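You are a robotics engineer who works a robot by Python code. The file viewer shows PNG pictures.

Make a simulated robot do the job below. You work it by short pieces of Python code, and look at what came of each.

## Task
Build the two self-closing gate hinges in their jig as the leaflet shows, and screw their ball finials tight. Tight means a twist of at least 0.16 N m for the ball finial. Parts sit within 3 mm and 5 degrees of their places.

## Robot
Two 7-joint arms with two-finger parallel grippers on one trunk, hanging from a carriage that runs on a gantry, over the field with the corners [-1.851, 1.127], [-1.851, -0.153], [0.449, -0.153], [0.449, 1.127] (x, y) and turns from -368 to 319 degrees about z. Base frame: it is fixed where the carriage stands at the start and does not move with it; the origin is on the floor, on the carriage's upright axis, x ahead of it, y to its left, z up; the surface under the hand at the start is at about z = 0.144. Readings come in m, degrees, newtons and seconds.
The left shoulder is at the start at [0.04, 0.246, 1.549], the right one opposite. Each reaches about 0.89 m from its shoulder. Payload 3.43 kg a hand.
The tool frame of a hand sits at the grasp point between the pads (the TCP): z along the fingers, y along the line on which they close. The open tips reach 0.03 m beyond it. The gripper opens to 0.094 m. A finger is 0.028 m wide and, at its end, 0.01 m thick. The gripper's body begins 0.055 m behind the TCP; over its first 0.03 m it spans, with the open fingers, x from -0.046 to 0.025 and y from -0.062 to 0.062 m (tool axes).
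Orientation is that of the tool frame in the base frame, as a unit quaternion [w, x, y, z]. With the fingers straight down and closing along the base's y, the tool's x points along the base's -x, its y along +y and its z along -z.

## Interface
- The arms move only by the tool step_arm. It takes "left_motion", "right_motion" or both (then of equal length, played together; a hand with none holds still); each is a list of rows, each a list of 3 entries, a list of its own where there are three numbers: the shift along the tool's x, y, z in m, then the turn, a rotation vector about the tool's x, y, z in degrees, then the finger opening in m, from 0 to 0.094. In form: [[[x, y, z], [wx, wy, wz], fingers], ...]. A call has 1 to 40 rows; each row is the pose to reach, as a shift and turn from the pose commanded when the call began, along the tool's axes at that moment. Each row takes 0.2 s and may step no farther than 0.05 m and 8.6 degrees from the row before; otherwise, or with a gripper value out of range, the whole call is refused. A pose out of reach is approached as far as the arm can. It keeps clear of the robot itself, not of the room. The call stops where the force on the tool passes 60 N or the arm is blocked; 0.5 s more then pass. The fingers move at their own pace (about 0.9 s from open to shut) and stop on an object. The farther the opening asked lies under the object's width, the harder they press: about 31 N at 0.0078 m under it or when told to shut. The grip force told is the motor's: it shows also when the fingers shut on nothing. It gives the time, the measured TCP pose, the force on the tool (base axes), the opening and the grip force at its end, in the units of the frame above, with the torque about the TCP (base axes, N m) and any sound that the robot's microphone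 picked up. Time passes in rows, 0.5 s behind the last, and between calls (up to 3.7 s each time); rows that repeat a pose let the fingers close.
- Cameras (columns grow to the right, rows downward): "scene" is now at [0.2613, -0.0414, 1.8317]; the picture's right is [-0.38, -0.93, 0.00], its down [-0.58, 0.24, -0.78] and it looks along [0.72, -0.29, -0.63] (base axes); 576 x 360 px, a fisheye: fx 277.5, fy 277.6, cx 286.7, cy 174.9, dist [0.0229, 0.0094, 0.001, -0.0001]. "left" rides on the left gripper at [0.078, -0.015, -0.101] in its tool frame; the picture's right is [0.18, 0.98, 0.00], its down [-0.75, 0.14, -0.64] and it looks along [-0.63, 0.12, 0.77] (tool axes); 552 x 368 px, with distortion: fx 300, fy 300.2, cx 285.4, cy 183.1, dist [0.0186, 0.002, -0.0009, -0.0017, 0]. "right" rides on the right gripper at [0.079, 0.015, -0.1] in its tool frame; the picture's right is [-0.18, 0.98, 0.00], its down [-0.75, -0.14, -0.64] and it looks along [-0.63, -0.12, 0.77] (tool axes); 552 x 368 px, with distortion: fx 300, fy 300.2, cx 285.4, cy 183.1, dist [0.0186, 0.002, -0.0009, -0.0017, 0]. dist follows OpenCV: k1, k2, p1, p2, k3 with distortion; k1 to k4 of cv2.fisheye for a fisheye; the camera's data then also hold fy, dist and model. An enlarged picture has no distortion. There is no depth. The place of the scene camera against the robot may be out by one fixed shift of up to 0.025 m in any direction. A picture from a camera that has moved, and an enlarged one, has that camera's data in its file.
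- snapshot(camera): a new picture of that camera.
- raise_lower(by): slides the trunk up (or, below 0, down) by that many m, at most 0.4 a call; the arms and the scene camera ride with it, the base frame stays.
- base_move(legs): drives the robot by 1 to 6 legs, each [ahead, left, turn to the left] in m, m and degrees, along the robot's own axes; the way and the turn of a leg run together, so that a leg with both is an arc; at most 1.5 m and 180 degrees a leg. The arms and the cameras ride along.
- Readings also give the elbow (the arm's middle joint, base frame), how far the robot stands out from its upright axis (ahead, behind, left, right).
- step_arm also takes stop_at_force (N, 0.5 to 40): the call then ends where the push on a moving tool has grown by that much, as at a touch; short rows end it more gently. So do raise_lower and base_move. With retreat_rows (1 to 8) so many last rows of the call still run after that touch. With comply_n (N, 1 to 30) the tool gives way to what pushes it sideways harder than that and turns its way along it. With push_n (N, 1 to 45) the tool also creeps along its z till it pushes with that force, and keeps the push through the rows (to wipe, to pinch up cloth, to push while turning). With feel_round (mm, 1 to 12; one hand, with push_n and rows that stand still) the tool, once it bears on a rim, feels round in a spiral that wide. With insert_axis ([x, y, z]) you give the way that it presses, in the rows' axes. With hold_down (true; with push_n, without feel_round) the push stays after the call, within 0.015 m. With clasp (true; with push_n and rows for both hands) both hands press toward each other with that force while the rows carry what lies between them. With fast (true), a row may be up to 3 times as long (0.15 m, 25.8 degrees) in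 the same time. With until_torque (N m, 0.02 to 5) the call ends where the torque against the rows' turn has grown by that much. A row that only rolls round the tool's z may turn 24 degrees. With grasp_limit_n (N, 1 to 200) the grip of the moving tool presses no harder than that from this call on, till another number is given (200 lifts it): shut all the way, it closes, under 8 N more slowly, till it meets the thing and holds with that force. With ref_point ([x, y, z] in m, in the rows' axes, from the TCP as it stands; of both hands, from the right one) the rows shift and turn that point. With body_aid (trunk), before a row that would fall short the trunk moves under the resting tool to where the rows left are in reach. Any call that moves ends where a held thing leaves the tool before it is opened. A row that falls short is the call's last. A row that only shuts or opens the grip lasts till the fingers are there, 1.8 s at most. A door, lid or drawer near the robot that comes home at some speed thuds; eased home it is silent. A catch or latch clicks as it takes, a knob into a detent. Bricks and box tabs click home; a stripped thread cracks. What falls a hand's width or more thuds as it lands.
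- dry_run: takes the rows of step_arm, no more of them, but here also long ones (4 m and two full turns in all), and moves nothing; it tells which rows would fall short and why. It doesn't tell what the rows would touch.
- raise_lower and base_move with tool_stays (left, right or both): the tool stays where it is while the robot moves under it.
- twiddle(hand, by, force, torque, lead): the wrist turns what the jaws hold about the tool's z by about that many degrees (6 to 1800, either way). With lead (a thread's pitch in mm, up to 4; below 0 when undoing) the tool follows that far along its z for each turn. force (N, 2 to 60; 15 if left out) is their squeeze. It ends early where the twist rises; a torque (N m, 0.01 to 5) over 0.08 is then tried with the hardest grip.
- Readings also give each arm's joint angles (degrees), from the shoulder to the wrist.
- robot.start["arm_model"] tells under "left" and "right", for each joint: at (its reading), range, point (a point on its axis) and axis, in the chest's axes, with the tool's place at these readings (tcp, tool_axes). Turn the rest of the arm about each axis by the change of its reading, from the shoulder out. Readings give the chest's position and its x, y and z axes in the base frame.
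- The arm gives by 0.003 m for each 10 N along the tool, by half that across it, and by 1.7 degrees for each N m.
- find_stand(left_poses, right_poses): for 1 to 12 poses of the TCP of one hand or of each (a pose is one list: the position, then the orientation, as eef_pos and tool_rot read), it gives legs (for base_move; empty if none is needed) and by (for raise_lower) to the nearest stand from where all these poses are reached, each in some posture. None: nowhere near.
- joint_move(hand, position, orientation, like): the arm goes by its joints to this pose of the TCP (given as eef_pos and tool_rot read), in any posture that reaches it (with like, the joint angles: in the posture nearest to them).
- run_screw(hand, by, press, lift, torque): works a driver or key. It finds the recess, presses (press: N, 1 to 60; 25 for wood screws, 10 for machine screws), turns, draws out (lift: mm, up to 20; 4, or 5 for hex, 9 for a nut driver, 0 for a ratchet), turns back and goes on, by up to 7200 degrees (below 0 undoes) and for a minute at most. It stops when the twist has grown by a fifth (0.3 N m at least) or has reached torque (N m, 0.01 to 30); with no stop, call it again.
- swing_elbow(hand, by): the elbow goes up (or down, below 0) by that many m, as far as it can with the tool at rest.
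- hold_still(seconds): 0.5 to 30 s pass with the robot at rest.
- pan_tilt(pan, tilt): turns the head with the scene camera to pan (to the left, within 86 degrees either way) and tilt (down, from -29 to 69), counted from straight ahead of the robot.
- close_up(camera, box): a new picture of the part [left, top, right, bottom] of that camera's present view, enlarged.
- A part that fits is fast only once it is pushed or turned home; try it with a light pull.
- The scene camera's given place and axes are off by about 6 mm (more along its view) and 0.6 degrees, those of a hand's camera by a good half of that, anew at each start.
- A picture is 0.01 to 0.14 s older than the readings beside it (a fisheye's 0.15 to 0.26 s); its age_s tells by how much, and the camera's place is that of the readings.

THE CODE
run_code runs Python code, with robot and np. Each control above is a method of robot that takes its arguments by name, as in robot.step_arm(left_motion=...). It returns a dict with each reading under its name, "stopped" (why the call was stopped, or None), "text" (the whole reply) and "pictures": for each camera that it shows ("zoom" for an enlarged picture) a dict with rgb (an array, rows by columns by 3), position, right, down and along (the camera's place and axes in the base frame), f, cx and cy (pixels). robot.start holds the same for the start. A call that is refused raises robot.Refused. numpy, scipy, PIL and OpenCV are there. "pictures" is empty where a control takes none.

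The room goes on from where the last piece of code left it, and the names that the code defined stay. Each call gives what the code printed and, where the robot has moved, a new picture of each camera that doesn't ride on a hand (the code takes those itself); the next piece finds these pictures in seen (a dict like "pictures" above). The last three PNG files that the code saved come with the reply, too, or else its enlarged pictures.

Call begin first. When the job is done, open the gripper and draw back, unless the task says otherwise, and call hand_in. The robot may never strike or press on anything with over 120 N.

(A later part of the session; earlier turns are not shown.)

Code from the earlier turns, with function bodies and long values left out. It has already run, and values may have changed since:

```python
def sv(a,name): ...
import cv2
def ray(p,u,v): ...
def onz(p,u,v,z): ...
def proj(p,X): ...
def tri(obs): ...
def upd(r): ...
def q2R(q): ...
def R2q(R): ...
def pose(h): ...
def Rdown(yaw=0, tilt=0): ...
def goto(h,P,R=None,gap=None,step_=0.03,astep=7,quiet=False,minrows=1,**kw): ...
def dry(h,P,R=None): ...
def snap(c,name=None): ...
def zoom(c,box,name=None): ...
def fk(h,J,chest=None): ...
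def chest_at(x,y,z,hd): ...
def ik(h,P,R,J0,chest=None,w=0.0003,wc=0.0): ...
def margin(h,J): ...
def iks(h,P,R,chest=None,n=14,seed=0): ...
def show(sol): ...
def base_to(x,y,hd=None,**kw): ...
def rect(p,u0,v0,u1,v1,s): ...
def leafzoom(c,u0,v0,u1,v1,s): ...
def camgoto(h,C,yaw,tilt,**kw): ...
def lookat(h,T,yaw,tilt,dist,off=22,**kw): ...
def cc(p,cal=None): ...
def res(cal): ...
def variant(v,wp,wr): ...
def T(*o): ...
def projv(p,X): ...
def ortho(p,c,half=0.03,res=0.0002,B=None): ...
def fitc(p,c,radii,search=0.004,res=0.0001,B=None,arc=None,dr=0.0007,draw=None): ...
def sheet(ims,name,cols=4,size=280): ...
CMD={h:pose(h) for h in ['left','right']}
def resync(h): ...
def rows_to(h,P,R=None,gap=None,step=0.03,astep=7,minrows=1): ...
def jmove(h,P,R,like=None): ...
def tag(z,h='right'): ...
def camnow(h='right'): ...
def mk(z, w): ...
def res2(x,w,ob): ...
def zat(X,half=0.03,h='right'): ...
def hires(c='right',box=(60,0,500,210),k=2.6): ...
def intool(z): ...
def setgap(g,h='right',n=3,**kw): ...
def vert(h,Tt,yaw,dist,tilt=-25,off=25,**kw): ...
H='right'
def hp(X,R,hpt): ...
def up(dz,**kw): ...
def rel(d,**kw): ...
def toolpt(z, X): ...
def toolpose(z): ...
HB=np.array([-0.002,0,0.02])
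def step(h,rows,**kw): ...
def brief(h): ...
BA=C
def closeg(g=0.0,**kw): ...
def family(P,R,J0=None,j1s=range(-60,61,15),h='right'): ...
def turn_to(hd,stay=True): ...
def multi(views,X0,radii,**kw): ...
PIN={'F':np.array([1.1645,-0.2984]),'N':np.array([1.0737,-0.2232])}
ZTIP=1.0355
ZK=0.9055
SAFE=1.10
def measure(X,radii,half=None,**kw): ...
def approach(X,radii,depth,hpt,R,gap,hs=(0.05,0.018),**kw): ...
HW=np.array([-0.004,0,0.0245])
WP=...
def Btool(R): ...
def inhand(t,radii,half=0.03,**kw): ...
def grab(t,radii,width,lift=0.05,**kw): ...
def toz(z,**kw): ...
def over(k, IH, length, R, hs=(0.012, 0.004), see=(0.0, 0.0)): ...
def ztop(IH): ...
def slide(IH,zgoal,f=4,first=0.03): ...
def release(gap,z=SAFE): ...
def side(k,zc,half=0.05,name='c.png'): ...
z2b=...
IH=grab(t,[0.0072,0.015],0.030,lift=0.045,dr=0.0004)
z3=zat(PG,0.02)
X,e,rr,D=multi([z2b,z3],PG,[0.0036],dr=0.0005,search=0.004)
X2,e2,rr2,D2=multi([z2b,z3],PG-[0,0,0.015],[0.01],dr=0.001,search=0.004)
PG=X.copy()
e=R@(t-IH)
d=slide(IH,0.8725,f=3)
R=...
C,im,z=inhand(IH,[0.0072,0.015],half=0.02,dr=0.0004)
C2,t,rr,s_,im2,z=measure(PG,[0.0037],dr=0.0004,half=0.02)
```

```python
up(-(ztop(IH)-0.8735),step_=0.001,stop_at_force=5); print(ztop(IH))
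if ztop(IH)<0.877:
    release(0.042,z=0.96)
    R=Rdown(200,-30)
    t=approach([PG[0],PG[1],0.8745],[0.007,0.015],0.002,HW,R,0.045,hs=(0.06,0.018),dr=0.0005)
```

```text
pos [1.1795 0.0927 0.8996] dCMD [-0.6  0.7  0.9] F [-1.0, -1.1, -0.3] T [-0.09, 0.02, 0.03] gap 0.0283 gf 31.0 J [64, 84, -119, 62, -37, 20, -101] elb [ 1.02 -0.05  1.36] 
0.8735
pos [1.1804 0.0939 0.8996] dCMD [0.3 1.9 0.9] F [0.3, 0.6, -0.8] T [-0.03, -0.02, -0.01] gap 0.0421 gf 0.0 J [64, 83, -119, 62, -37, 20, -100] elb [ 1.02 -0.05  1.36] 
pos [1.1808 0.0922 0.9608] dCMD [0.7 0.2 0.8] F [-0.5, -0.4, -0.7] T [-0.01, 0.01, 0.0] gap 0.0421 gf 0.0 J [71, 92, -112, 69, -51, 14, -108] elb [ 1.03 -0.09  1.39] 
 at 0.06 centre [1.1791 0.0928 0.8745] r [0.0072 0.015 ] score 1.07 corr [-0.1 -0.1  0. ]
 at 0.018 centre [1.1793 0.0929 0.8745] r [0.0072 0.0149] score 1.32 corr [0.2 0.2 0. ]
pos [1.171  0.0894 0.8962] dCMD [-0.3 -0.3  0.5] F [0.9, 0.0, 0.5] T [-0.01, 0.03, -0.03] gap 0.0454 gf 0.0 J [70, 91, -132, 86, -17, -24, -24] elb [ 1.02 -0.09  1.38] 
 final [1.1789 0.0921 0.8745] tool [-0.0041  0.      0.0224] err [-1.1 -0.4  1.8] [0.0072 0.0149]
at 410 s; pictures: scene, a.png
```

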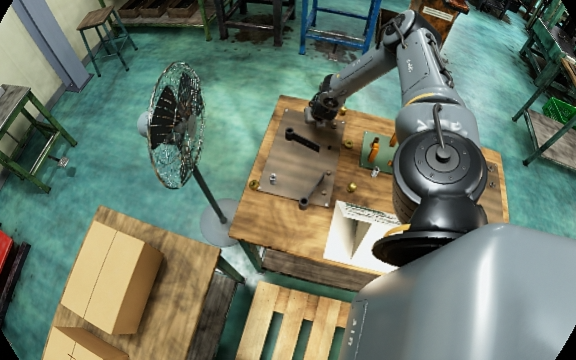

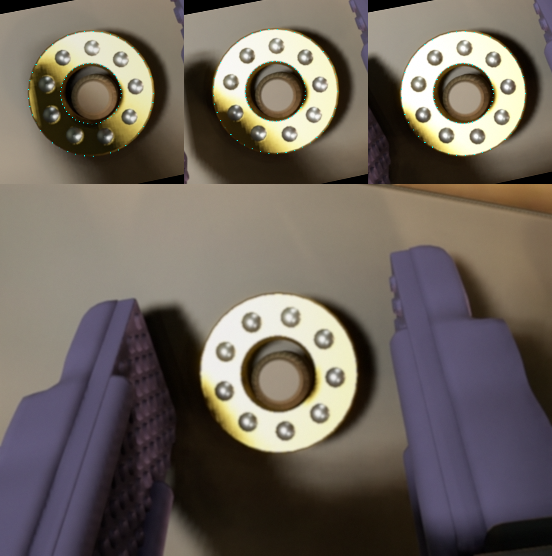

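```python
IH=grab(t,[0.0072,0.015],0.030,dr=0.0004)
toz(SAFE,quiet=True)
goto(H,[1.12,-0.08,SAFE],Rdown(150,-30))
turn_to(75)
R=Rdown(95,-30)
goto(H,hp([*PIN['N'],1.08],R,IH),R)
over('N',IH,0.005,R)
dry(H,CMD[H][0]+[0,0,-0.125])
```

```text
pos [1.1711 0.0891 0.8962] dCMD [-0.2 -0.6  0.5] F [0.3, 0.9, 0.1] T [0.02, 0.03, 0.03] gap 0.028 gf 30.8 J [70, 91, -132, 86, -17, -24, -24] elb [ 1.02 -0.09  1.38] 
pos [1.1719 0.0903 0.9471] dCMD [0.6 0.6 1.4] F [0.0, -0.5, 0.6] T [0.02, 0.01, -0.05] gap 0.0281 gf 31.0 J [73, 100, -123, 93, -26, -26, -31] elb [ 1.02 -0.14  1.4 ] 
 in hand [-0.004  -0.0001  0.0224] [0.0072 0.0149] 1.08 shift [ 0.1 -0.1  0.1]
pos [ 1.1191 -0.0813  1.1004] dCMD [-0.9 -1.3  0.4] F [0.1, 0.0, -0.9] T [0.0, -0.04, 0.01] gap 0.027 gf 31.1 J [59, 125, -93, 120, -70, -26, 28] elb [ 0.98 -0.25  1.5 ] 
[0.4396, -0.1458, 75.2] None
pos [ 1.1188 -0.0777  1.1005] dCMD [-1.2  2.3  0.5] F [-0.2, 0.0, -0.4] T [0.02, 0.01, -0.03] gap 0.027 gf 31.1 J [42, 101, -63, 115, -84, -26, 35] elb [ 1.01 -0.27  1.45] 
pos [ 1.0736 -0.2148  1.1028] dCMD [0.7 0.7 1.4] F [-0.6, 0.1, -0.6] T [0.01, 0.01, 0.01] gap 0.027 gf 31.2 J [10, 118, -57, 116, -69, 4, 80] elb [ 0.99 -0.26  1.55] 
 tip [ 1.0744 -0.2232  1.0355] [0.0039] 0.94 err [  0.3  -0.  -17.5]
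 tip [ 1.074  -0.2232  1.0355] [0.0039] 0.9 err [-0.6 -0.1 -8.9]
pos [ 1.0729 -0.2157  1.0678] dCMD [ 0.3 -0.1  1.9] F [0.6, 0.3, -0.5] T [0.03, 0.02, 0.02] gap 0.027 gf 30.9 J [9, 113, -58, 113, -68, 0, 80] elb [ 1.   -0.25  1.51] 
every row is in reach
at 425 s; pictures: scene, a.png
```

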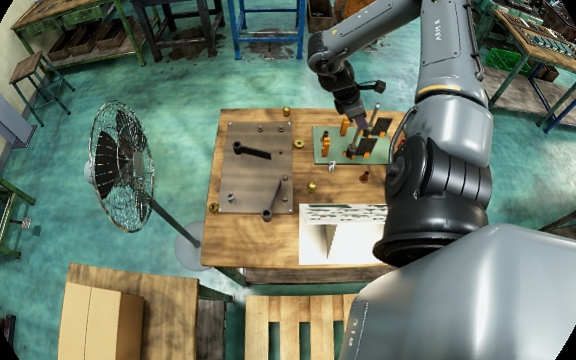

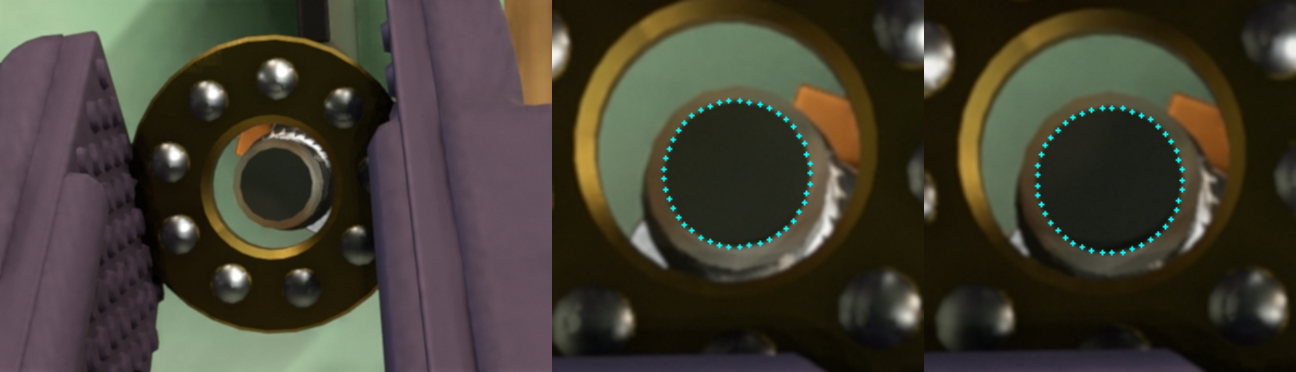

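```python
d=slide(IH,ZK+0.004+0.005+0.009,f=5)
if d<0.002:
    release(0.045)
    zs=side('N',0.92,0.1)
    goto(H,[1.12,-0.38,SAFE+0.01],Rdown(130,-30),quiet=True)
    turn_to(50)
    R=Rdown(160,-30)
    goto(H,hp(WP['W1']*[1,1,0]+[0,0,1.06],R,HW),R)
    t=approach(WP['W1'],[0.0072,0.015],0.002,HW,R,0.045,dr=0.0004)
```

```text
pos [ 1.0739 -0.2151  1.035 ] dCMD [ 1.3  0.5 -0.9] F [0.0, -1.1, 0.0] T [0.03, 0.01, -0.02] gap 0.027 gf 30.3 J [7, 108, -58, 110, -67, -2, 80] elb [ 1.01 -0.25  1.49] 
pos [ 1.0733 -0.2153  0.9863] dCMD [0.7 0.3 0.4] F [-0.6, 0.6, -0.5] T [-0.01, -0.02, 0.03] gap 0.027 gf 31.5 J [5, 101, -58, 103, -66, -6, 79] elb [ 1.02 -0.24  1.44] 
pos [ 1.0737 -0.216   0.9468] dCMD [ 1.1 -0.4  1.9] F [0.5, -0.3, -0.3] T [-0.01, 0.0, 0.02] gap 0.027 gf 31.0 J [4, 94, -58, 98, -65, -9, 77] elb [ 1.02 -0.24  1.41] 
 top face now at 0.9235 goal 0.9235
pos [ 1.0737 -0.216   0.9468] dCMD [ 1.1 -0.4  1.9] F [0.3, 0.0, 1.2] T [0.04, 0.04, 0.03] gap 0.0449 gf 0.1 J [4, 94, -58, 98, -65, -9, 77] elb [ 1.02 -0.24  1.41] 
pos [ 1.0723 -0.2159  1.0994] dCMD [-0.3 -0.3 -0.6] F [-0.1, 0.3, -0.2] T [0.0, 0.01, 0.0] gap 0.0449 gf 0.1 J [10, 118, -57, 116, -68, 4, 80] elb [ 0.99 -0.26  1.55] 
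[0.4408, -0.1447, 50.2] None
pos [ 1.1201 -0.3811  1.1115] dCMD [ 0.1 -1.1  1.5] F [0.1, 0.0, -0.2] T [0.04, -0.03, 0.0] gap 0.0449 gf 0.0 J [0, 113, -36, 111, -64, -17, 28] elb [ 0.92 -0.46  1.53] 
pos [ 1.1719 -0.6491  1.0818] dCMD [ 0.4  1.2 -1.4] F [0.3, 0.9, -0.5] T [0.0, 0.0, -0.05] gap 0.0449 gf 0.1 J [9, 115, -93, 81, 5, 6, -21] elb [ 0.88 -0.49  1.52] 
 at 0.05 centre [ 1.1791 -0.6535  0.8742] r [0.0073 0.0151] score 0.87 corr [-1.1 -0.8  0. ]
 at 0.018 centre [ 1.1786 -0.6532  0.8742] r [0.0073 0.0152] score 0.91 corr [-0.3  0.5  0. ]
resync stopped in row 10 (right hand): the force on the tool changed by as much as was asked; the commanded pose now lies on the row's line, as far along as the tool got [-0.0006  0.0019 -0.0007] [0.0539 0.0003 0.2312]
pos [ 1.1695 -0.6487  0.8947] dCMD [0. 0. 0.] F [-1.1, 0.8, 0.4] T [0.02, 0.04, 0.03] gap 0.0447 gf 0.1 J [7, 86, -98, 55, 11, 2, -16] elb [ 0.91 -0.49  1.35] stopped in row 10 (right hand): the force on the tool changed by as mu
 final [ 1.1779 -0.6521  0.8742] tool [-0.0025  0.0006  0.022 ] err [-0.1 -0.6  3. ] [0.0072 0.0151]
at 454 s; pictures: scene, c.png, a.png
```

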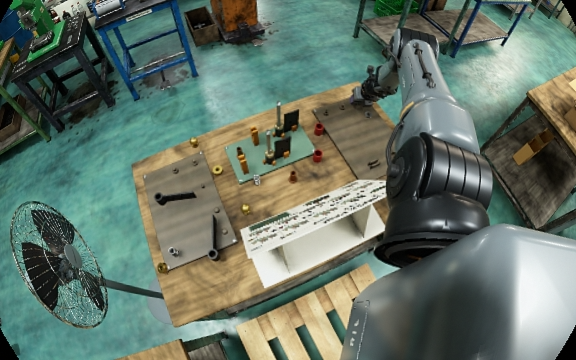

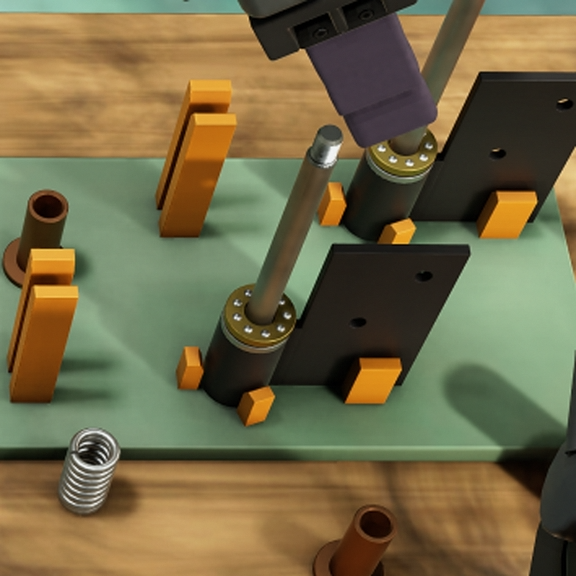

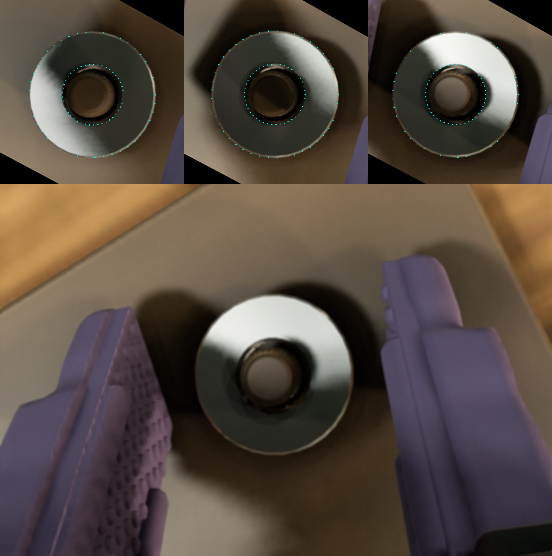

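```python
up(0.001,quiet=True); t=t+CMD[H][1].T@np.array([0,0,-0.001])
IH=grab(t,[0.0072,0.015],0.030,dr=0.0004)
toz(SAFE,quiet=True)
goto(H,[1.15,-0.38,SAFE],Rdown(130,-30),quiet=True)
turn_to(72)
R=Rdown(85,-30)
goto(H,hp([*PIN['F'],1.08],R,IH),R)
over('F',IH,0.004,R)
dry(H,CMD[H][0]+[0,0,-0.12])
```

```text
pos [ 1.1684 -0.6505  0.896 ] dCMD [-1.1 -1.8  0.3] F [0.3, 0.4, 0.4] T [-0.01, -0.01, 0.04] gap 0.0268 gf 30.8 J [7, 86, -98, 55, 11, 2, -16] elb [ 0.91 -0.49  1.35] 
pos [ 1.1699 -0.6485  0.9466] dCMD [0.4 0.2 0.9] F [-0.1, -0.3, 0.3] T [0.0, 0.03, 0.0] gap 0.0268 gf 30.6 J [7, 95, -97, 65, 10, 2, -18] elb [ 0.91 -0.49  1.41] 
 in hand [-0.0027  0.      0.023 ] [0.0072 0.0148] 0.77 shift [ 0.3 -0.6  0.2]
[0.4402, -0.1444, 71.6] None
pos [ 1.15   -0.3821  1.0994] dCMD [ 0.  -2.1 -0.6] F [0.4, 0.4, -0.5] T [0.02, 0.0, 0.03] gap 0.0268 gf 31.1 J [10, 128, -87, 110, -28, -9, 29] elb [ 0.95 -0.31  1.59] 
pos [ 1.1654 -0.2906  1.1029] dCMD [ 0.1 -1.3  1.7] F [0.1, -1.3, -0.5] T [-0.03, -0.01, 0.01] gap 0.0268 gf 31.3 J [6, 113, -56, 90, -70, 12, 65] elb [ 1.   -0.28  1.52] 
 tip [ 1.1639 -0.2975  1.0355] [0.0039] 0.88 err [ -1.5   1.3 -16.5]
 tip [ 1.164  -0.2973  1.0355] [0.0039] 0.85 err [ 0.6  0.1 -8.8]
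pos [ 1.1665 -0.2892  1.0661] dCMD [ 2.  -1.3  1.4] F [-0.4, -1.0, 0.0] T [-0.03, 0.01, 0.02] gap 0.0268 gf 30.7 J [4, 108, -56, 87, -69, 10, 66] elb [ 1.   -0.28  1.49] 
every row is in reach
at 471 s; pictures: scene, a.png
```

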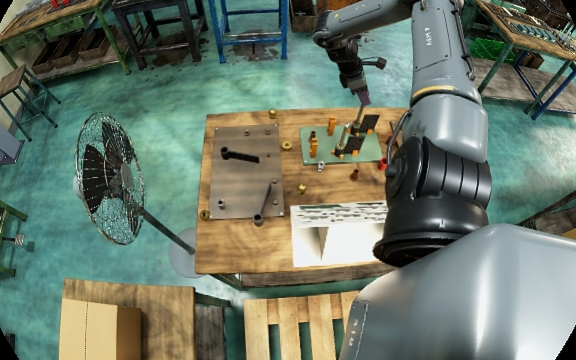

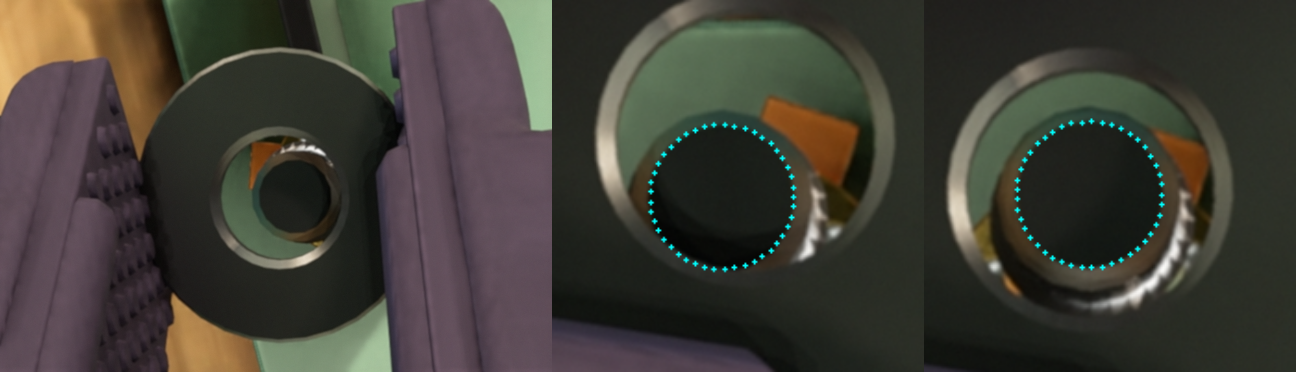

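```python
rel([-0.0004,0,0],quiet=True)
d=slide(IH,ZK+0.004+0.005+0.004+0.009,f=5)
if d<0.002:
    release(0.045)
    zs=side('F',0.92,0.07)
    goto(H,[1.13,-0.38,SAFE+0.01],Rdown(130,-30),quiet=True)
    turn_to(50)
    R=Rdown(160,-30)
    goto(H,hp(WP['W2']*[1,1,0]+[0,0,1.06],R,HW),R)
    t=approach(WP['W2'],[0.0072,0.015],0.0012,HW,R,0.045,dr=0.0004)
```

```text
pos [ 1.1643 -0.2884  1.0359] dCMD [ 0.2 -0.5  1.2] F [0.3, 1.0, 0.0] T [0.01, 0.04, 0.02] gap 0.0268 gf 31.0 J [3, 104, -55, 84, -68, 7, 66] elb [ 1.01 -0.28  1.46] 
pos [ 1.1639 -0.2893  0.9855] dCMD [-0.2 -1.4  0.8] F [0.2, -0.4, 0.2] T [0.02, 0.03, -0.01] gap 0.0268 gf 30.8 J [2, 96, -53, 78, -68, 3, 64] elb [ 1.01 -0.28  1.42] 
pos [ 1.1657 -0.2899  0.95  ] dCMD [ 1.6 -2.   1.3] F [-0.7, 0.2, 0.1] T [-0.02, -0.03, 0.04] gap 0.0268 gf 31.0 J [2, 90, -52, 71, -68, 0, 61] elb [ 1.02 -0.27  1.38] 
 top face now at 0.9275 goal 0.9275
pos [ 1.1657 -0.2899  0.9499] dCMD [ 1.6 -2.   1.2] F [0.4, -0.1, -0.1] T [0.0, -0.02, -0.02] gap 0.0451 gf 0.0 J [2, 90, -52, 71, -68, 0, 61] elb [ 1.02 -0.27  1.38] 
pos [ 1.1647 -0.2887  1.1019] dCMD [ 0.6 -0.8  1.9] F [0.8, -0.5, 1.3] T [-0.02, 0.0, -0.03] gap 0.0451 gf 0.1 J [6, 112, -56, 90, -70, 12, 65] elb [ 0.99 -0.28  1.52] 
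[0.4419, -0.1477, 50.1] None
pos [ 1.1309 -0.3791  1.1113] dCMD [0.9 0.9 1.3] F [-0.3, -0.6, 0.3] T [-0.01, -0.01, -0.03] gap 0.0451 gf 0.0 J [-3, 114, -33, 109, -62, -15, 27] elb [ 0.92 -0.45  1.53] 
pos [ 1.0957 -0.6491  1.0829] dCMD [-0.5  1.2 -0.3] F [0.1, 0.0, -0.6] T [0.01, 0.0, -0.01] gap 0.0451 gf 0.0 J [10, 122, -102, 95, 12, -1, -23] elb [ 0.87 -0.49  1.56] 
 at 0.05 centre [ 1.1038 -0.6533  0.8742] r [0.0072 0.0146] score 0.87 corr [-1.3 -0.3  0. ]
 at 0.018 centre [ 1.1031 -0.6527  0.8742] r [0.0073 0.0151] score 0.84 corr [-0.   0.7  0. ]
pos [ 1.0951 -0.6496  0.8957] dCMD [ 0.2  0.3 -0.5] F [1.3, -0.2, -0.9] T [0.01, 0.04, 0.04] gap 0.0451 gf 0.0 J [10, 91, -110, 71, 18, -9, -16] elb [ 0.91 -0.5   1.39] 
 final [ 1.1034 -0.6525  0.8742] tool [-0.0035 -0.0006  0.0231] err [-0.   0.7  1.5] [0.0072 0.0151]
at 498 s; pictures: scene, c.png, a.png
```

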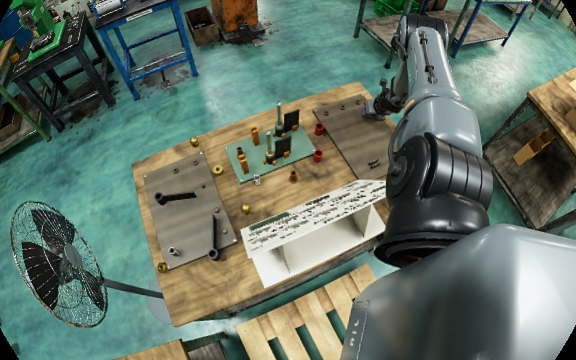

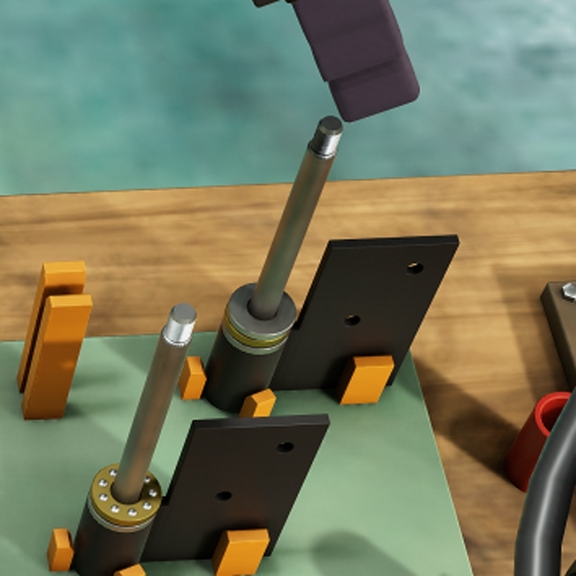

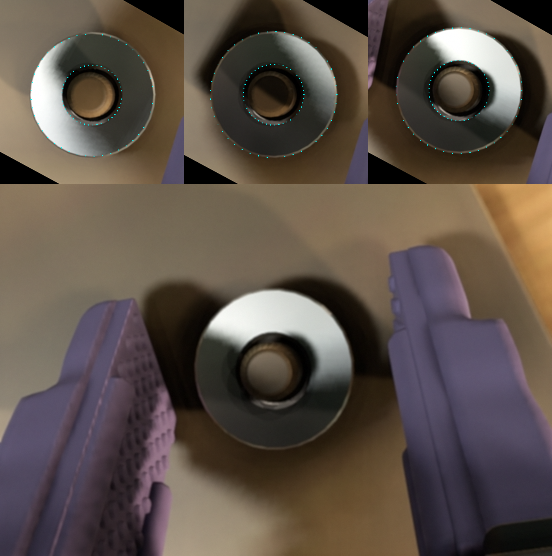

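```python
IH=grab(t,[0.0072,0.015],0.030,dr=0.0004)
toz(SAFE,quiet=True)
goto(H,[1.13,-0.38,SAFE],Rdown(130,-30),quiet=True)
turn_to(74)
R=Rdown(95,-30)
goto(H,hp([*PIN['N'],1.08],R,IH),R)
over('N',IH,0.004,R)
dry(H,CMD[H][0]+[0,0,-0.12])
```

```text
pos [ 1.0951 -0.6497  0.8957] dCMD [ 0.2  0.2 -0.5] F [0.3, -0.5, 0.0] T [0.01, -0.01, -0.01] gap 0.0269 gf 31.2 J [10, 91, -110, 71, 18, -9, -16] elb [ 0.91 -0.5   1.39] 
pos [ 1.0958 -0.649   0.9465] dCMD [0.9 0.9 0.3] F [0.6, 0.7, 0.1] T [-0.02, 0.01, 0.04] gap 0.0269 gf 30.9 J [11, 100, -107, 80, 17, -8, -19] elb [ 0.9  -0.5   1.44] 
 in hand [-0.0034 -0.0001  0.0231] [0.0073 0.0148] 0.74 shift [0.1 0.6 0.1]
[0.4417, -0.1469, 74.1] None
pos [ 1.1315 -0.3784  1.0994] dCMD [ 1.5  1.6 -0.6] F [-0.7, -0.2, 0.0] T [0.0, -0.03, -0.03] gap 0.0269 gf 30.7 J [11, 130, -92, 114, -25, -11, 29] elb [ 0.95 -0.29  1.6 ] 
pos [ 1.0734 -0.2154  1.1015] dCMD [ 0.5 -0.8 -0.2] F [0.0, -0.1, -0.6] T [0.01, -0.01, 0.04] gap 0.0269 gf 30.9 J [7, 118, -53, 116, -69, 4, 80] elb [ 0.99 -0.26  1.54] 
 tip [ 1.0745 -0.2224  1.0355] [0.0039] 0.93 err [  0.6   0.6 -16. ]
 tip [ 1.0747 -0.2226  1.0355] [0.0039] 0.86 err [-0.1  0.7 -7.3]
pos [ 1.073  -0.2144  1.0634] dCMD [-0.5 -1.1 -1.8] F [-0.1, -0.2, -1.0] T [-0.02, 0.01, -0.01] gap 0.0269 gf 30.8 J [5, 112, -53, 112, -68, 1, 80] elb [ 1.   -0.25  1.52] 
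every row is in reach
at 514 s; pictures: scene, a.png
```

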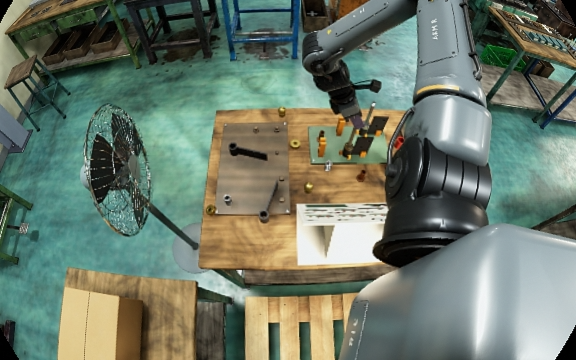

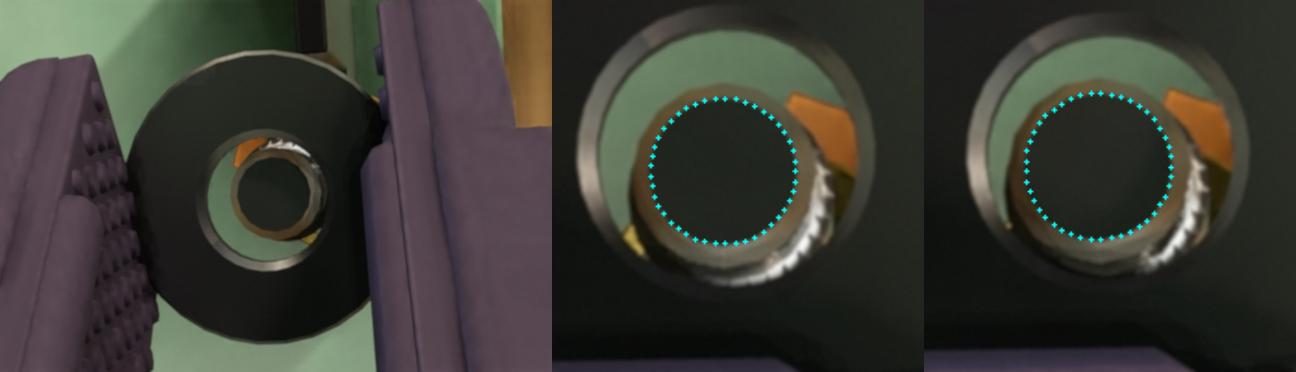

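```python
d=slide(IH,ZK+0.004+0.005+0.004+0.009,f=5)
if d<0.002:
    release(0.045)
    R=Rdown(100,-30)
    BB=np.array([1.1361,-0.1395,0.9085])
    goto(H,hp(BB*[1,1,0]+[0,0,1.08],R,HB),R)
    zs=side('N',0.92,0.1)
    t=approach(BB,[0.0072,0.0088],0.012,HB,R,0.034,hs=(0.06,0.025),dr=0.0003,search=0.003)
```

```text
pos [ 1.0736 -0.2138  1.0348] dCMD [ 0.1 -0.5 -0.4] F [-0.1, -0.3, 0.4] T [-0.02, 0.01, 0.0] gap 0.0269 gf 30.7 J [3, 108, -53, 109, -68, -2, 80] elb [ 1.01 -0.25  1.49] 
pos [ 1.073  -0.2143  0.9858] dCMD [-0.5 -1.   0.6] F [-0.3, -1.5, -0.3] T [-0.03, -0.01, -0.01] gap 0.0269 gf 31.0 J [1, 100, -52, 103, -68, -7, 79] elb [ 1.01 -0.25  1.44] 
pos [ 1.0734 -0.2147  0.9493] dCMD [-0.1 -1.4  0.1] F [-0.7, -0.5, -0.6] T [0.03, 0.01, -0.03] gap 0.0269 gf 31.0 J [0, 94, -52, 98, -67, -10, 77] elb [ 1.02 -0.25  1.41] 
 top face now at 0.9275 goal 0.9275
pos [ 1.0734 -0.2148  0.9492] dCMD [-0.1 -1.5 -0. ] F [-0.3, -0.1, -0.1] T [-0.01, -0.02, 0.01] gap 0.0448 gf 0.0 J [0, 94, -52, 98, -67, -10, 77] elb [ 1.02 -0.25  1.41] 
pos [ 1.0733 -0.2129  1.0999] dCMD [-0.2  0.4 -0.1] F [0.5, 0.0, -0.1] T [-0.02, -0.02, -0.02] gap 0.0448 gf 0.0 J [7, 118, -53, 115, -69, 4, 80] elb [ 0.99 -0.26  1.54] 
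pos [ 1.134  -0.1321  1.0984] dCMD [-0.7 -0.7  0.1] F [0.4, 0.3, 0.5] T [-0.03, 0.0, 0.01] gap 0.0448 gf 0.0 J [-24, 118, -23, 99, -68, 12, 74] elb [ 1.01 -0.17  1.53] 
 at 0.06 centre [ 1.1365 -0.138   0.9085] r [0.0073 0.0086] score 0.78 corr [0.1 1.5 0. ]
resync None [ 0.     -0.0009  0.018 ] [-0.268   0.0826 -0.2073]
>> right hand out of reach, approached as far as the arm can: row 3 (row 3: joint 1 at its end (1 is at the shoulder); short by 0.005 m and 0.0 degrees)
 at 0.025 centre [ 1.1356 -0.1387  0.9085] r [0.0068 0.0087] score 0.75 corr [-0.7  0.5  0. ]
resync None [ 0.0007 -0.0008  0.018 ] [-0.135   0.1154 -0.119 ]
>> right hand out of reach, approached as far as the arm can: row 1 (row 1: joint 1 at its end (1 is at the shoulder); short by 0.018 m and 0.0 degrees)
resync None [ 0.0003 -0.0022  0.044 ] [-0.2909  0.1017 -0.1226]
>> right hand out of reach, approached as far as the arm can: row 2 (row 2: joint 1 at its end (1 is at the shoulder); short by 0.004 m and 0.0 degrees)
pos [ 1.1344 -0.1325  0.9588] dCMD [0. 0. 0.] F [0.1, -0.4, -0.3] T [-0.02, 0.02, -0.01] gap 0.0338 gf 0.1 J [-68, 119, -4, 87, -48, 13, 84] elb [ 1.02 -0.1   1.44] 
 final [ 1.136  -0.1384  0.9085] tool [-0.0199 -0.0003  0.0465] err [ -0.1   2.3 -31.9] [0.0068 0.0089]
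at 532 s; pictures: scene, c.png, a.png
```

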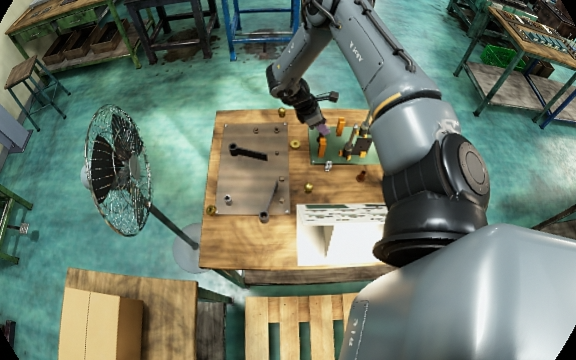

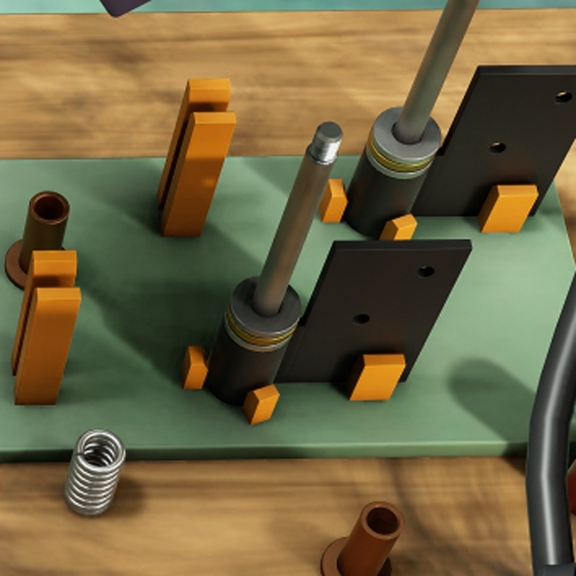

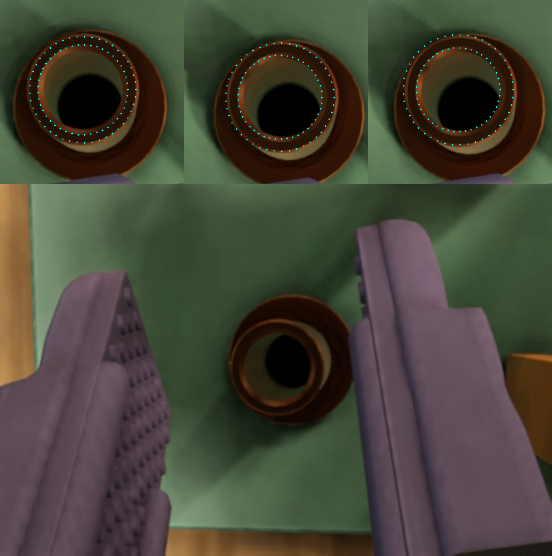

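```python
_step=step
class Short(Exception): pass
def step(h,rows,check=True,**kw):
    if check and np.abs(np.r_[rows[-1][0],rows[-1][1]]).max()>0:
        tx=robot.dry_run(**{h+'_motion':rows})['text']
        if 'every row is in reach' not in tx: raise Short(tx)
    r=_step(h,rows,**kw)
    if 'out of reach' in r['text']: raise Short('fell short')
    return r
toz(1.12)
def repose(P,R,J0,wc=0.001):
    J,e=ik(H,np.array(P),R,J0,wc=wc); print('target J',np.round(J),round(e,4)); assert e<0.002
    r=upd(robot.joint_move(hand=H,position=[float(x) for x in P],orientation=R2q(R),like=[float(x) for x in J]))
    CMD[H]=(np.array(P,float),R); brief(H)
    if np.linalg.norm(pose(H)[0]-P)>0.004: resync(H)
for yaw in [100,120,140]:
    for z_ in [1.1,0.897]:
        print(yaw,z_); show(family(hp(BB*[1,1,0]+[0,0,z_],Rdown(yaw,-30),HB),Rdown(yaw,-30),[20,90,-70,85,-60,-5,160-yaw],j1s=[-20,10,40,70]))
```

```text
pos [ 1.1339 -0.1332  1.1195] dCMD [-0.5 -0.7 -0.5] F [0.1, 0.0, -0.1] T [0.0, 0.0, 0.0] gap 0.0338 gf 0.1 J [-26, 128, -29, 103, -57, 19, 78] elb [ 0.98 -0.14  1.57] 
100 1.1
[-20. 119. -25. 101. -70.  13.  74.] elbow [ 0.999 -0.181  1.543] margin 14
100 0.897
[ 40.  77. -80.  73. -76. -14.  62.] elbow [ 1.018 -0.195  1.331] margin 8
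[  70.   76. -119.   75.  -69.   -5.   67.] elbow [ 1.023 -0.171  1.356] margin 15
120 1.1
[-20. 128. -33. 111. -56.   5.  65.] elbow [ 0.98  -0.164  1.58 ] margin 19
[ 10. 107. -38. 107. -84.  -8.  56.] elbow [ 1.007 -0.255  1.492] margin 0
120 0.897
[ 10.  80. -47.  83. -73. -28.  47.] elbow [ 1.013 -0.231  1.329] margin 11
[ 40.  82. -84.  84. -69. -23.  50.] elbow [ 1.02  -0.214  1.349] margin 15
[  70.   81. -119.   85.  -65.  -18.   54.] elbow [ 1.024 -0.196  1.365] margin 19
140 1.1
[-20. 134. -40. 119. -41.  -5.  52.] elbow [ 0.962 -0.151  1.607] margin 13
[ 10. 115. -46. 116. -69. -14.  42.] elbow [ 0.991 -0.262  1.534] margin 15
[ 40. 107. -63. 115. -83. -21.  38.] elbow [ 0.996 -0.302  1.474] margin 1
140 0.897
[-20.  83. -22.  93. -62. -35.  29.] elbow [ 1.011 -0.258  1.347] margin 22
[ 10.  86. -57.  93. -59. -32.  32.] elbow [ 1.017 -0.243  1.362] margin 25
[ 40.  87. -89.  94. -58. -31.  34.] elbow [ 1.02  -0.235  1.368] margin 26
[  70.   86. -121.   94.  -56.  -30.   35.] elbow [ 1.022 -0.226  1.375] margin 26
at 534 s; pictures: scene
```

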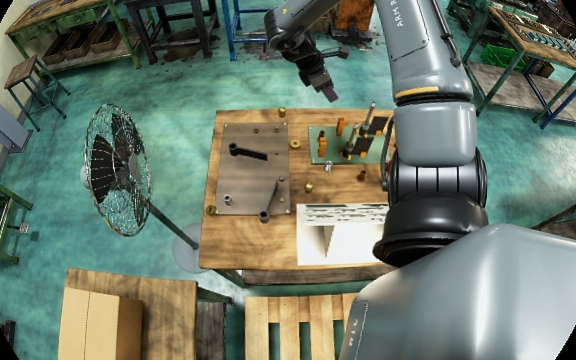

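```python
turn_to(90)
R=Rdown(100,-30)
for z_ in [1.1,0.897]:
    print(z_); show(family(hp(BB*[1,1,0]+[0,0,z_],R,HB),R,[20,90,-70,85,-60,-5,60],j1s=[-20,10,40,70]))
repose(hp(BB*[1,1,0]+[0,0,1.1],R,HB),R,[25,112,-70,100,-65,5,65],wc=0.0003)
BB[1]=-0.1385
t=approach(BB,[0.0069,0.0088],0.012,HB,R,0.034,hs=(0.06,0.025),dr=0.0003,search=0.003)
```

```text
[0.4404, -0.1453, 89.9] None
pos [ 1.1338 -0.1333  1.1199] dCMD [-0.6 -0.8 -0.1] F [0.7, 0.1, 0.5] T [0.02, 0.04, 0.03] gap 0.0338 gf 0.1 J [-6, 129, -70, 108, -42, 18, 78] elb [ 0.97 -0.07  1.6 ] 
1.1
[-20. 133. -68. 109. -29.  21.  84.] elbow [ 0.954 -0.023  1.597] margin 14
[ 10. 125. -72. 106. -56.  13.  72.] elbow [ 0.98  -0.125  1.574] margin 22
[ 40. 121. -82. 103. -77.   3.  65.] elbow [ 0.992 -0.195  1.521] margin 7
0.897
[-20.  95. -52.  84. -47.   4.  76.] elbow [ 1.024 -0.085  1.406] margin 37
[ 10.  94. -79.  83. -51.   2.  74.] elbow [ 1.025 -0.098  1.401] margin 33
[  40.   94. -106.   83.  -53.    1.   72.] elbow [ 1.025 -0.108  1.396] margin 31
[  70.   95. -132.   82.  -56.   -1.   69.] elbow [ 1.024 -0.121  1.39 ] margin 15
target J [ 17. 123. -74. 105. -62.  11.  70.] 0.0
pos [ 1.1353 -0.1314  1.1184] dCMD [ 0.6 -0.   0.1] F [1.1, -0.3, -0.8] T [0.02, 0.01, -0.02] gap 0.0338 gf 0.1 J [17, 124, -74, 105, -61, 11, 71] elb [ 0.99 -0.15  1.56] 
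 at 0.06 centre [ 1.1359 -0.1393  0.9085] r [0.0073 0.0086] score 0.76 corr [-0.6 -1.1  0. ]
 at 0.025 centre [ 1.1361 -0.1384  0.9085] r [0.0068 0.0088] score 0.77 corr [1.  1.1 0. ]
pos [ 1.1344 -0.1293  0.9154] dCMD [-0.6  1.   0.6] F [0.1, -0.8, 0.0] T [0.0, -0.02, 0.01] gap 0.0338 gf 0.0 J [12, 94, -80, 83, -51, 2, 74] elb [ 1.02 -0.1   1.4 ] 
 final [ 1.1357 -0.1379  0.9085] tool [0.0035 0.0009 0.0094] err [-1.   0.3 11.9] [0.0073 0.009 ]
at 545 s; pictures: scene, a.png
```

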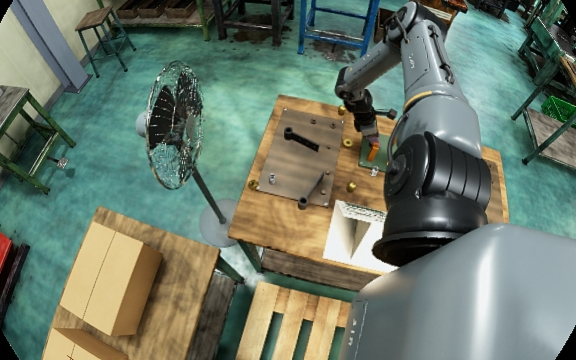

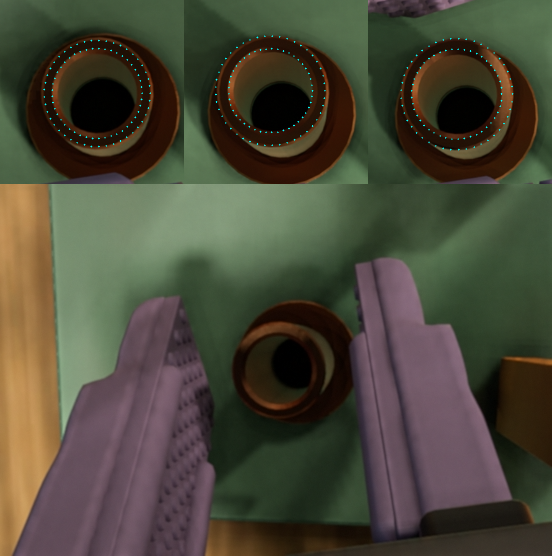

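```python
IH=grab(t,[0.0072,0.0088],0.0176,lift=0.1,dr=0.0004,search=0.002)
def dn(): return CMD[H][1].T@np.array([0,0,-1.])
Cb,im,z=inhand(IH+0.047*dn(),[0.0065],dr=0.0004,search=0.003,half=0.02); sv(np.hstack([z['rgb'],cv2.resize(im,(372,372))]),'b.png')
```

```text
pos [ 1.1344 -0.1293  0.9154] dCMD [-0.6  1.   0.6] F [0.3, 0.3, 1.0] T [-0.02, 0.05, -0.01] gap 0.0167 gf 30.7 J [12, 94, -80, 83, -51, 2, 74] elb [ 1.02 -0.1   1.4 ] 
pos [ 1.1349 -0.131   1.0149] dCMD [-0.1 -0.7  0.1] F [0.2, 0.1, -0.8] T [-0.01, 0.0, 0.01] gap 0.0167 gf 31.4 J [13, 109, -78, 97, -55, 5, 74] elb [ 1.02 -0.12  1.49] 
 in hand [0.0037 0.0001 0.0095] [0.0073 0.009 ] 0.69 shift [ 0.1 -0.8  0.1]
 in hand [-0.0198 -0.0006  0.0503] [0.0063] 0.65 shift [ 0.  -0.7  0. ]
at 551 s; pictures: scene, a.png, b.png
```

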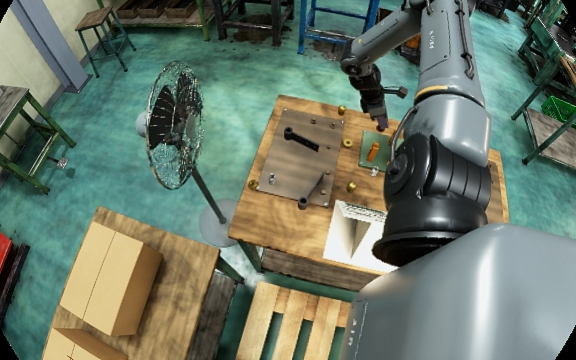

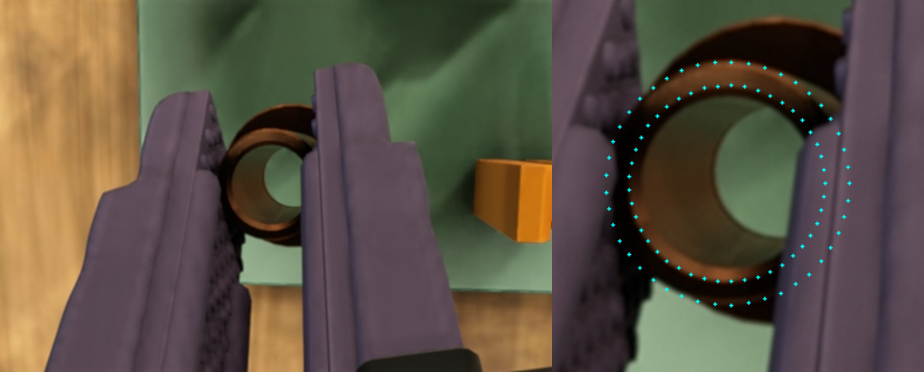

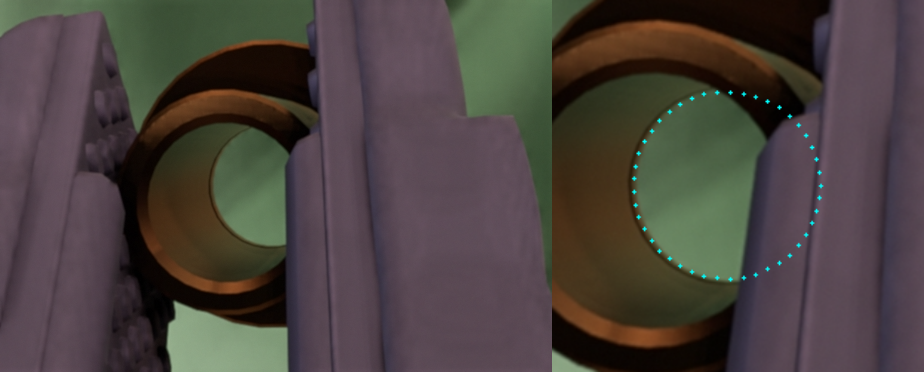

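```python
IH[1]=-0.0002
toz(1.125,quiet=True)
R=Rdown(85,-30)
goto(H,hp([*PIN['F']+[0,0.035],1.11],R,IH),R)
over('F',IH,0.048,R,hs=(0.008,0.004),see=(0.032,0.0))
dry(H,CMD[H][0]+[0,0,-0.12])
```

```text
pos [ 1.1641 -0.2563  1.1163] dCMD [-0.9 -0.8 -0.1] F [-0.2, -0.3, -0.4] T [0.0, 0.01, -0.02] gap 0.0167 gf 31.2 J [22, 125, -96, 94, -51, 21, 69] elb [ 0.98 -0.17  1.56] 
 tip [ 1.1642 -0.2985  1.0355] [0.0043] 0.68 err [  0.   -0.4 -55.7]
 tip [ 1.1665 -0.301   1.0355] [0.0036] 0.75 err [  1.9  -2.9 -52.1]
pos [ 1.166  -0.293   1.0949] dCMD [-0.9  0.8  1. ] F [0.2, -0.3, -0.4] T [0.02, -0.02, 0.0] gap 0.0167 gf 31.4 J [24, 123, -104, 92, -45, 20, 68] elb [ 0.99 -0.18  1.55] 
every row is in reach
at 555 s; pictures: scene, a.png
```

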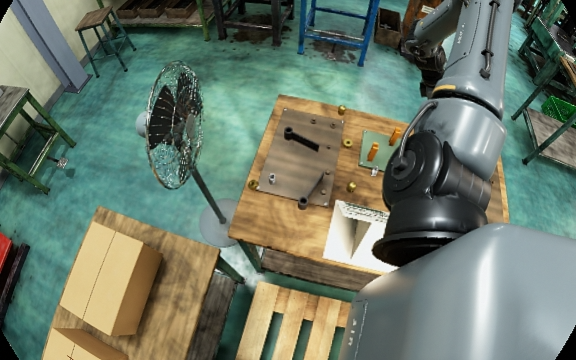

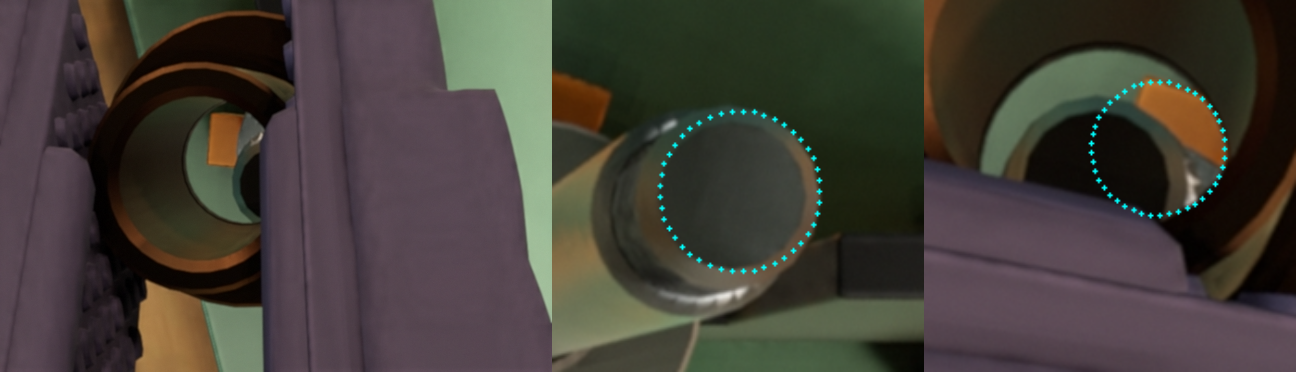

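```python
rel([-0.0019-0.0003,0.0029,0])
def boreview(k,IH,length,rin,name='a.png'):
    tip=np.array([*PIN[k],ZTIP]); z=zat(tip,0.016); im=np.array(z['rgb']).copy(); q=intool(z); B=Btool(CMD[H][1])
    d=ztop(IH)-ZTIP; c=IH+d*dn()
    for r_,col in[(0.004,(0,255,255)),(0.005,(255,255,0))]:
        for th in np.radians(np.arange(0,360,15)):
            u,v=proj(q,c+r_*(np.cos(th)*B[0]+np.sin(th)*B[1])); cv2.circle(im,(int(round(u)),int(round(v))),1,col,-1)
    sv(cv2.resize(im,None,fx=1.6,fy=1.6,interpolation=cv2.INTER_CUBIC),name)
boreview('F',IH,0.048,0.0065)
```

```text
pos [ 1.1652 -0.2909  1.0929] dCMD [ 0.5 -0.  -1. ] F [0.4, -0.2, -0.5] T [-0.01, 0.01, 0.02] gap 0.0167 gf 30.7 J [24, 123, -104, 92, -45, 20, 68] elb [ 0.99 -0.18  1.55]
at 556 s; pictures: scene, a.png
```

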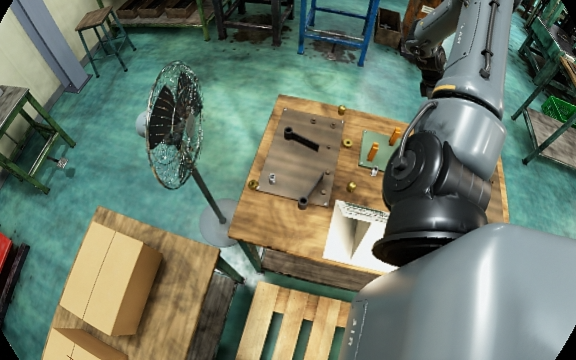

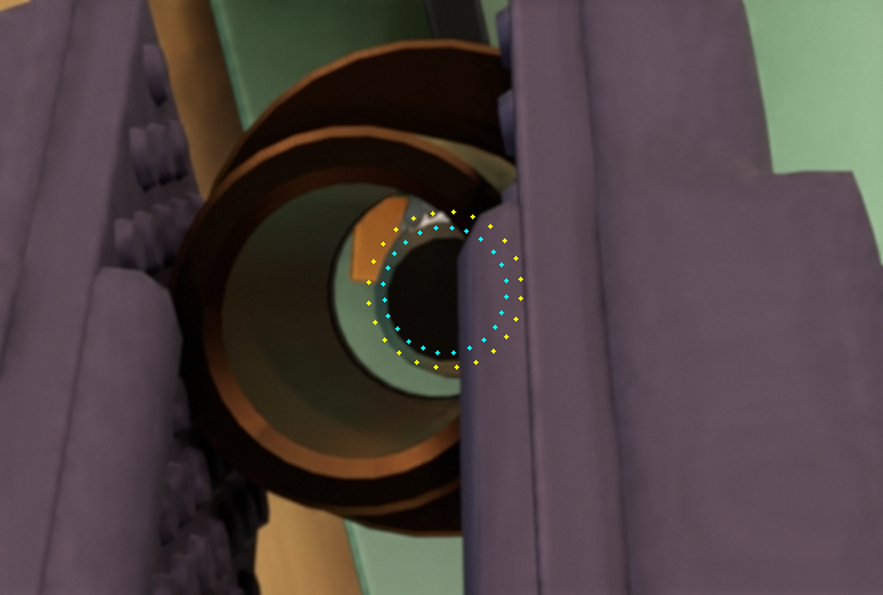

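```python
rel([-0.0003,0.0005,0],quiet=True)
d=slide(IH,0.970,f=5,first=0.04)
if d<0.002:
    up(-0.008,step_=0.0008,stop_at_force=4); print(ztop(IH))
```

```text
pos [ 1.1641 -0.2907  1.0537] dCMD [-0.3 -0.3 -0.2] F [0.1, 0.2, -0.6] T [0.01, 0.0, 0.0] gap 0.0167 gf 31.3 J [25, 117, -107, 89, -42, 18, 70] elb [ 1.   -0.17  1.52] 
pos [ 1.1639 -0.2897  1.0025] dCMD [-0.5  0.7 -1.4] F [-0.3, -0.1, -1.0] T [0.01, 0.02, -0.03] gap 0.0167 gf 30.7 J [27, 110, -113, 84, -37, 17, 74] elb [ 1.02 -0.16  1.48] 
pos [ 1.1644 -0.2901  0.9763] dCMD [-0.   0.3 -0.1] F [0.7, 0.4, 0.0] T [0.01, 0.0, 0.01] gap 0.0167 gf 30.8 J [28, 105, -116, 82, -34, 18, 76] elb [ 1.02 -0.15  1.45] 
 top face now at 0.97 goal 0.97
pos [ 1.1647 -0.2902  0.9739] dCMD [0.3 0.2 0. ] F [-0.8, 0.5, 0.6] T [0.02, 0.02, 0.0] gap 0.0167 gf 31.6 J [28, 105, -117, 81, -34, 18, 76] elb [ 1.02 -0.14  1.45] stopped in row 6 (right hand): the force on the tool changed by as muc
0.9674867475230893
at 567 s; pictures: scene
```

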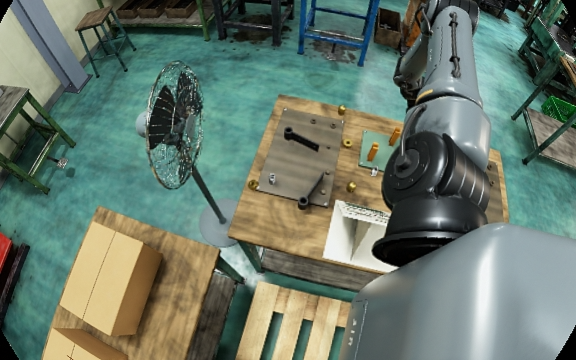

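```python
release(0.04)
R=Rdown(95,-30)
goto(H,hp(BA*[1,1,0]+[0,0,1.085],R,HB),R)
zs=side('F',0.94,0.12)
BA[2]=0.8965
t=approach(BA,[0.0069,0.0088],0.012,HB,R,0.034,hs=(0.06,0.025),dr=0.0003,search=0.003)
```

```text
pos [ 1.1647 -0.2903  0.9739] dCMD [0.3 0.1 0. ] F [-0.7, -0.3, -0.2] T [0.02, 0.01, -0.02] gap 0.0399 gf 0.1 J [28, 105, -117, 81, -34, 18, 76] elb [ 1.02 -0.14  1.45] 
pos [ 1.165  -0.2888  1.0993] dCMD [ 0.6  1.6 -0.7] F [0.1, 0.2, 0.1] T [0.03, 0.02, 0.03] gap 0.0399 gf 0.0 J [22, 123, -103, 93, -44, 20, 68] elb [ 0.98 -0.17  1.55] 
pos [ 0.9844 -0.2567  1.1038] dCMD [ 1.2 -0.   0.5] F [0.1, -1.1, 0.1] T [0.0, 0.02, -0.01] gap 0.0399 gf 0.2 J [22, 136, -100, 134, -45, -7, 80] elb [ 0.94 -0.19  1.61] 
 at 0.06 centre [ 0.9838 -0.2645  0.8965] r [0.0069 0.009 ] score 0.77 corr [-0.3  0.3  0. ]
 at 0.025 centre [ 0.9835 -0.2648  0.8965] r [0.0072 0.0091] score 0.65 corr [-0.7 -0.4  0. ]
pos [ 0.9825 -0.2572  0.9021] dCMD [ 0.3 -0.4 -0.7] F [-0.2, -0.2, 0.1] T [-0.01, -0.01, 0.02] gap 0.0336 gf 0.1 J [23, 98, -114, 110, -30, -15, 90] elb [ 1.03 -0.13  1.42] 
 final [ 0.9835 -0.265   0.8965] tool [ 0.0041 -0.0001  0.0089] err [ 0.1  0.3 12.6] [0.0072 0.009 ]
at 580 s; pictures: scene, c.png, a.png
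```

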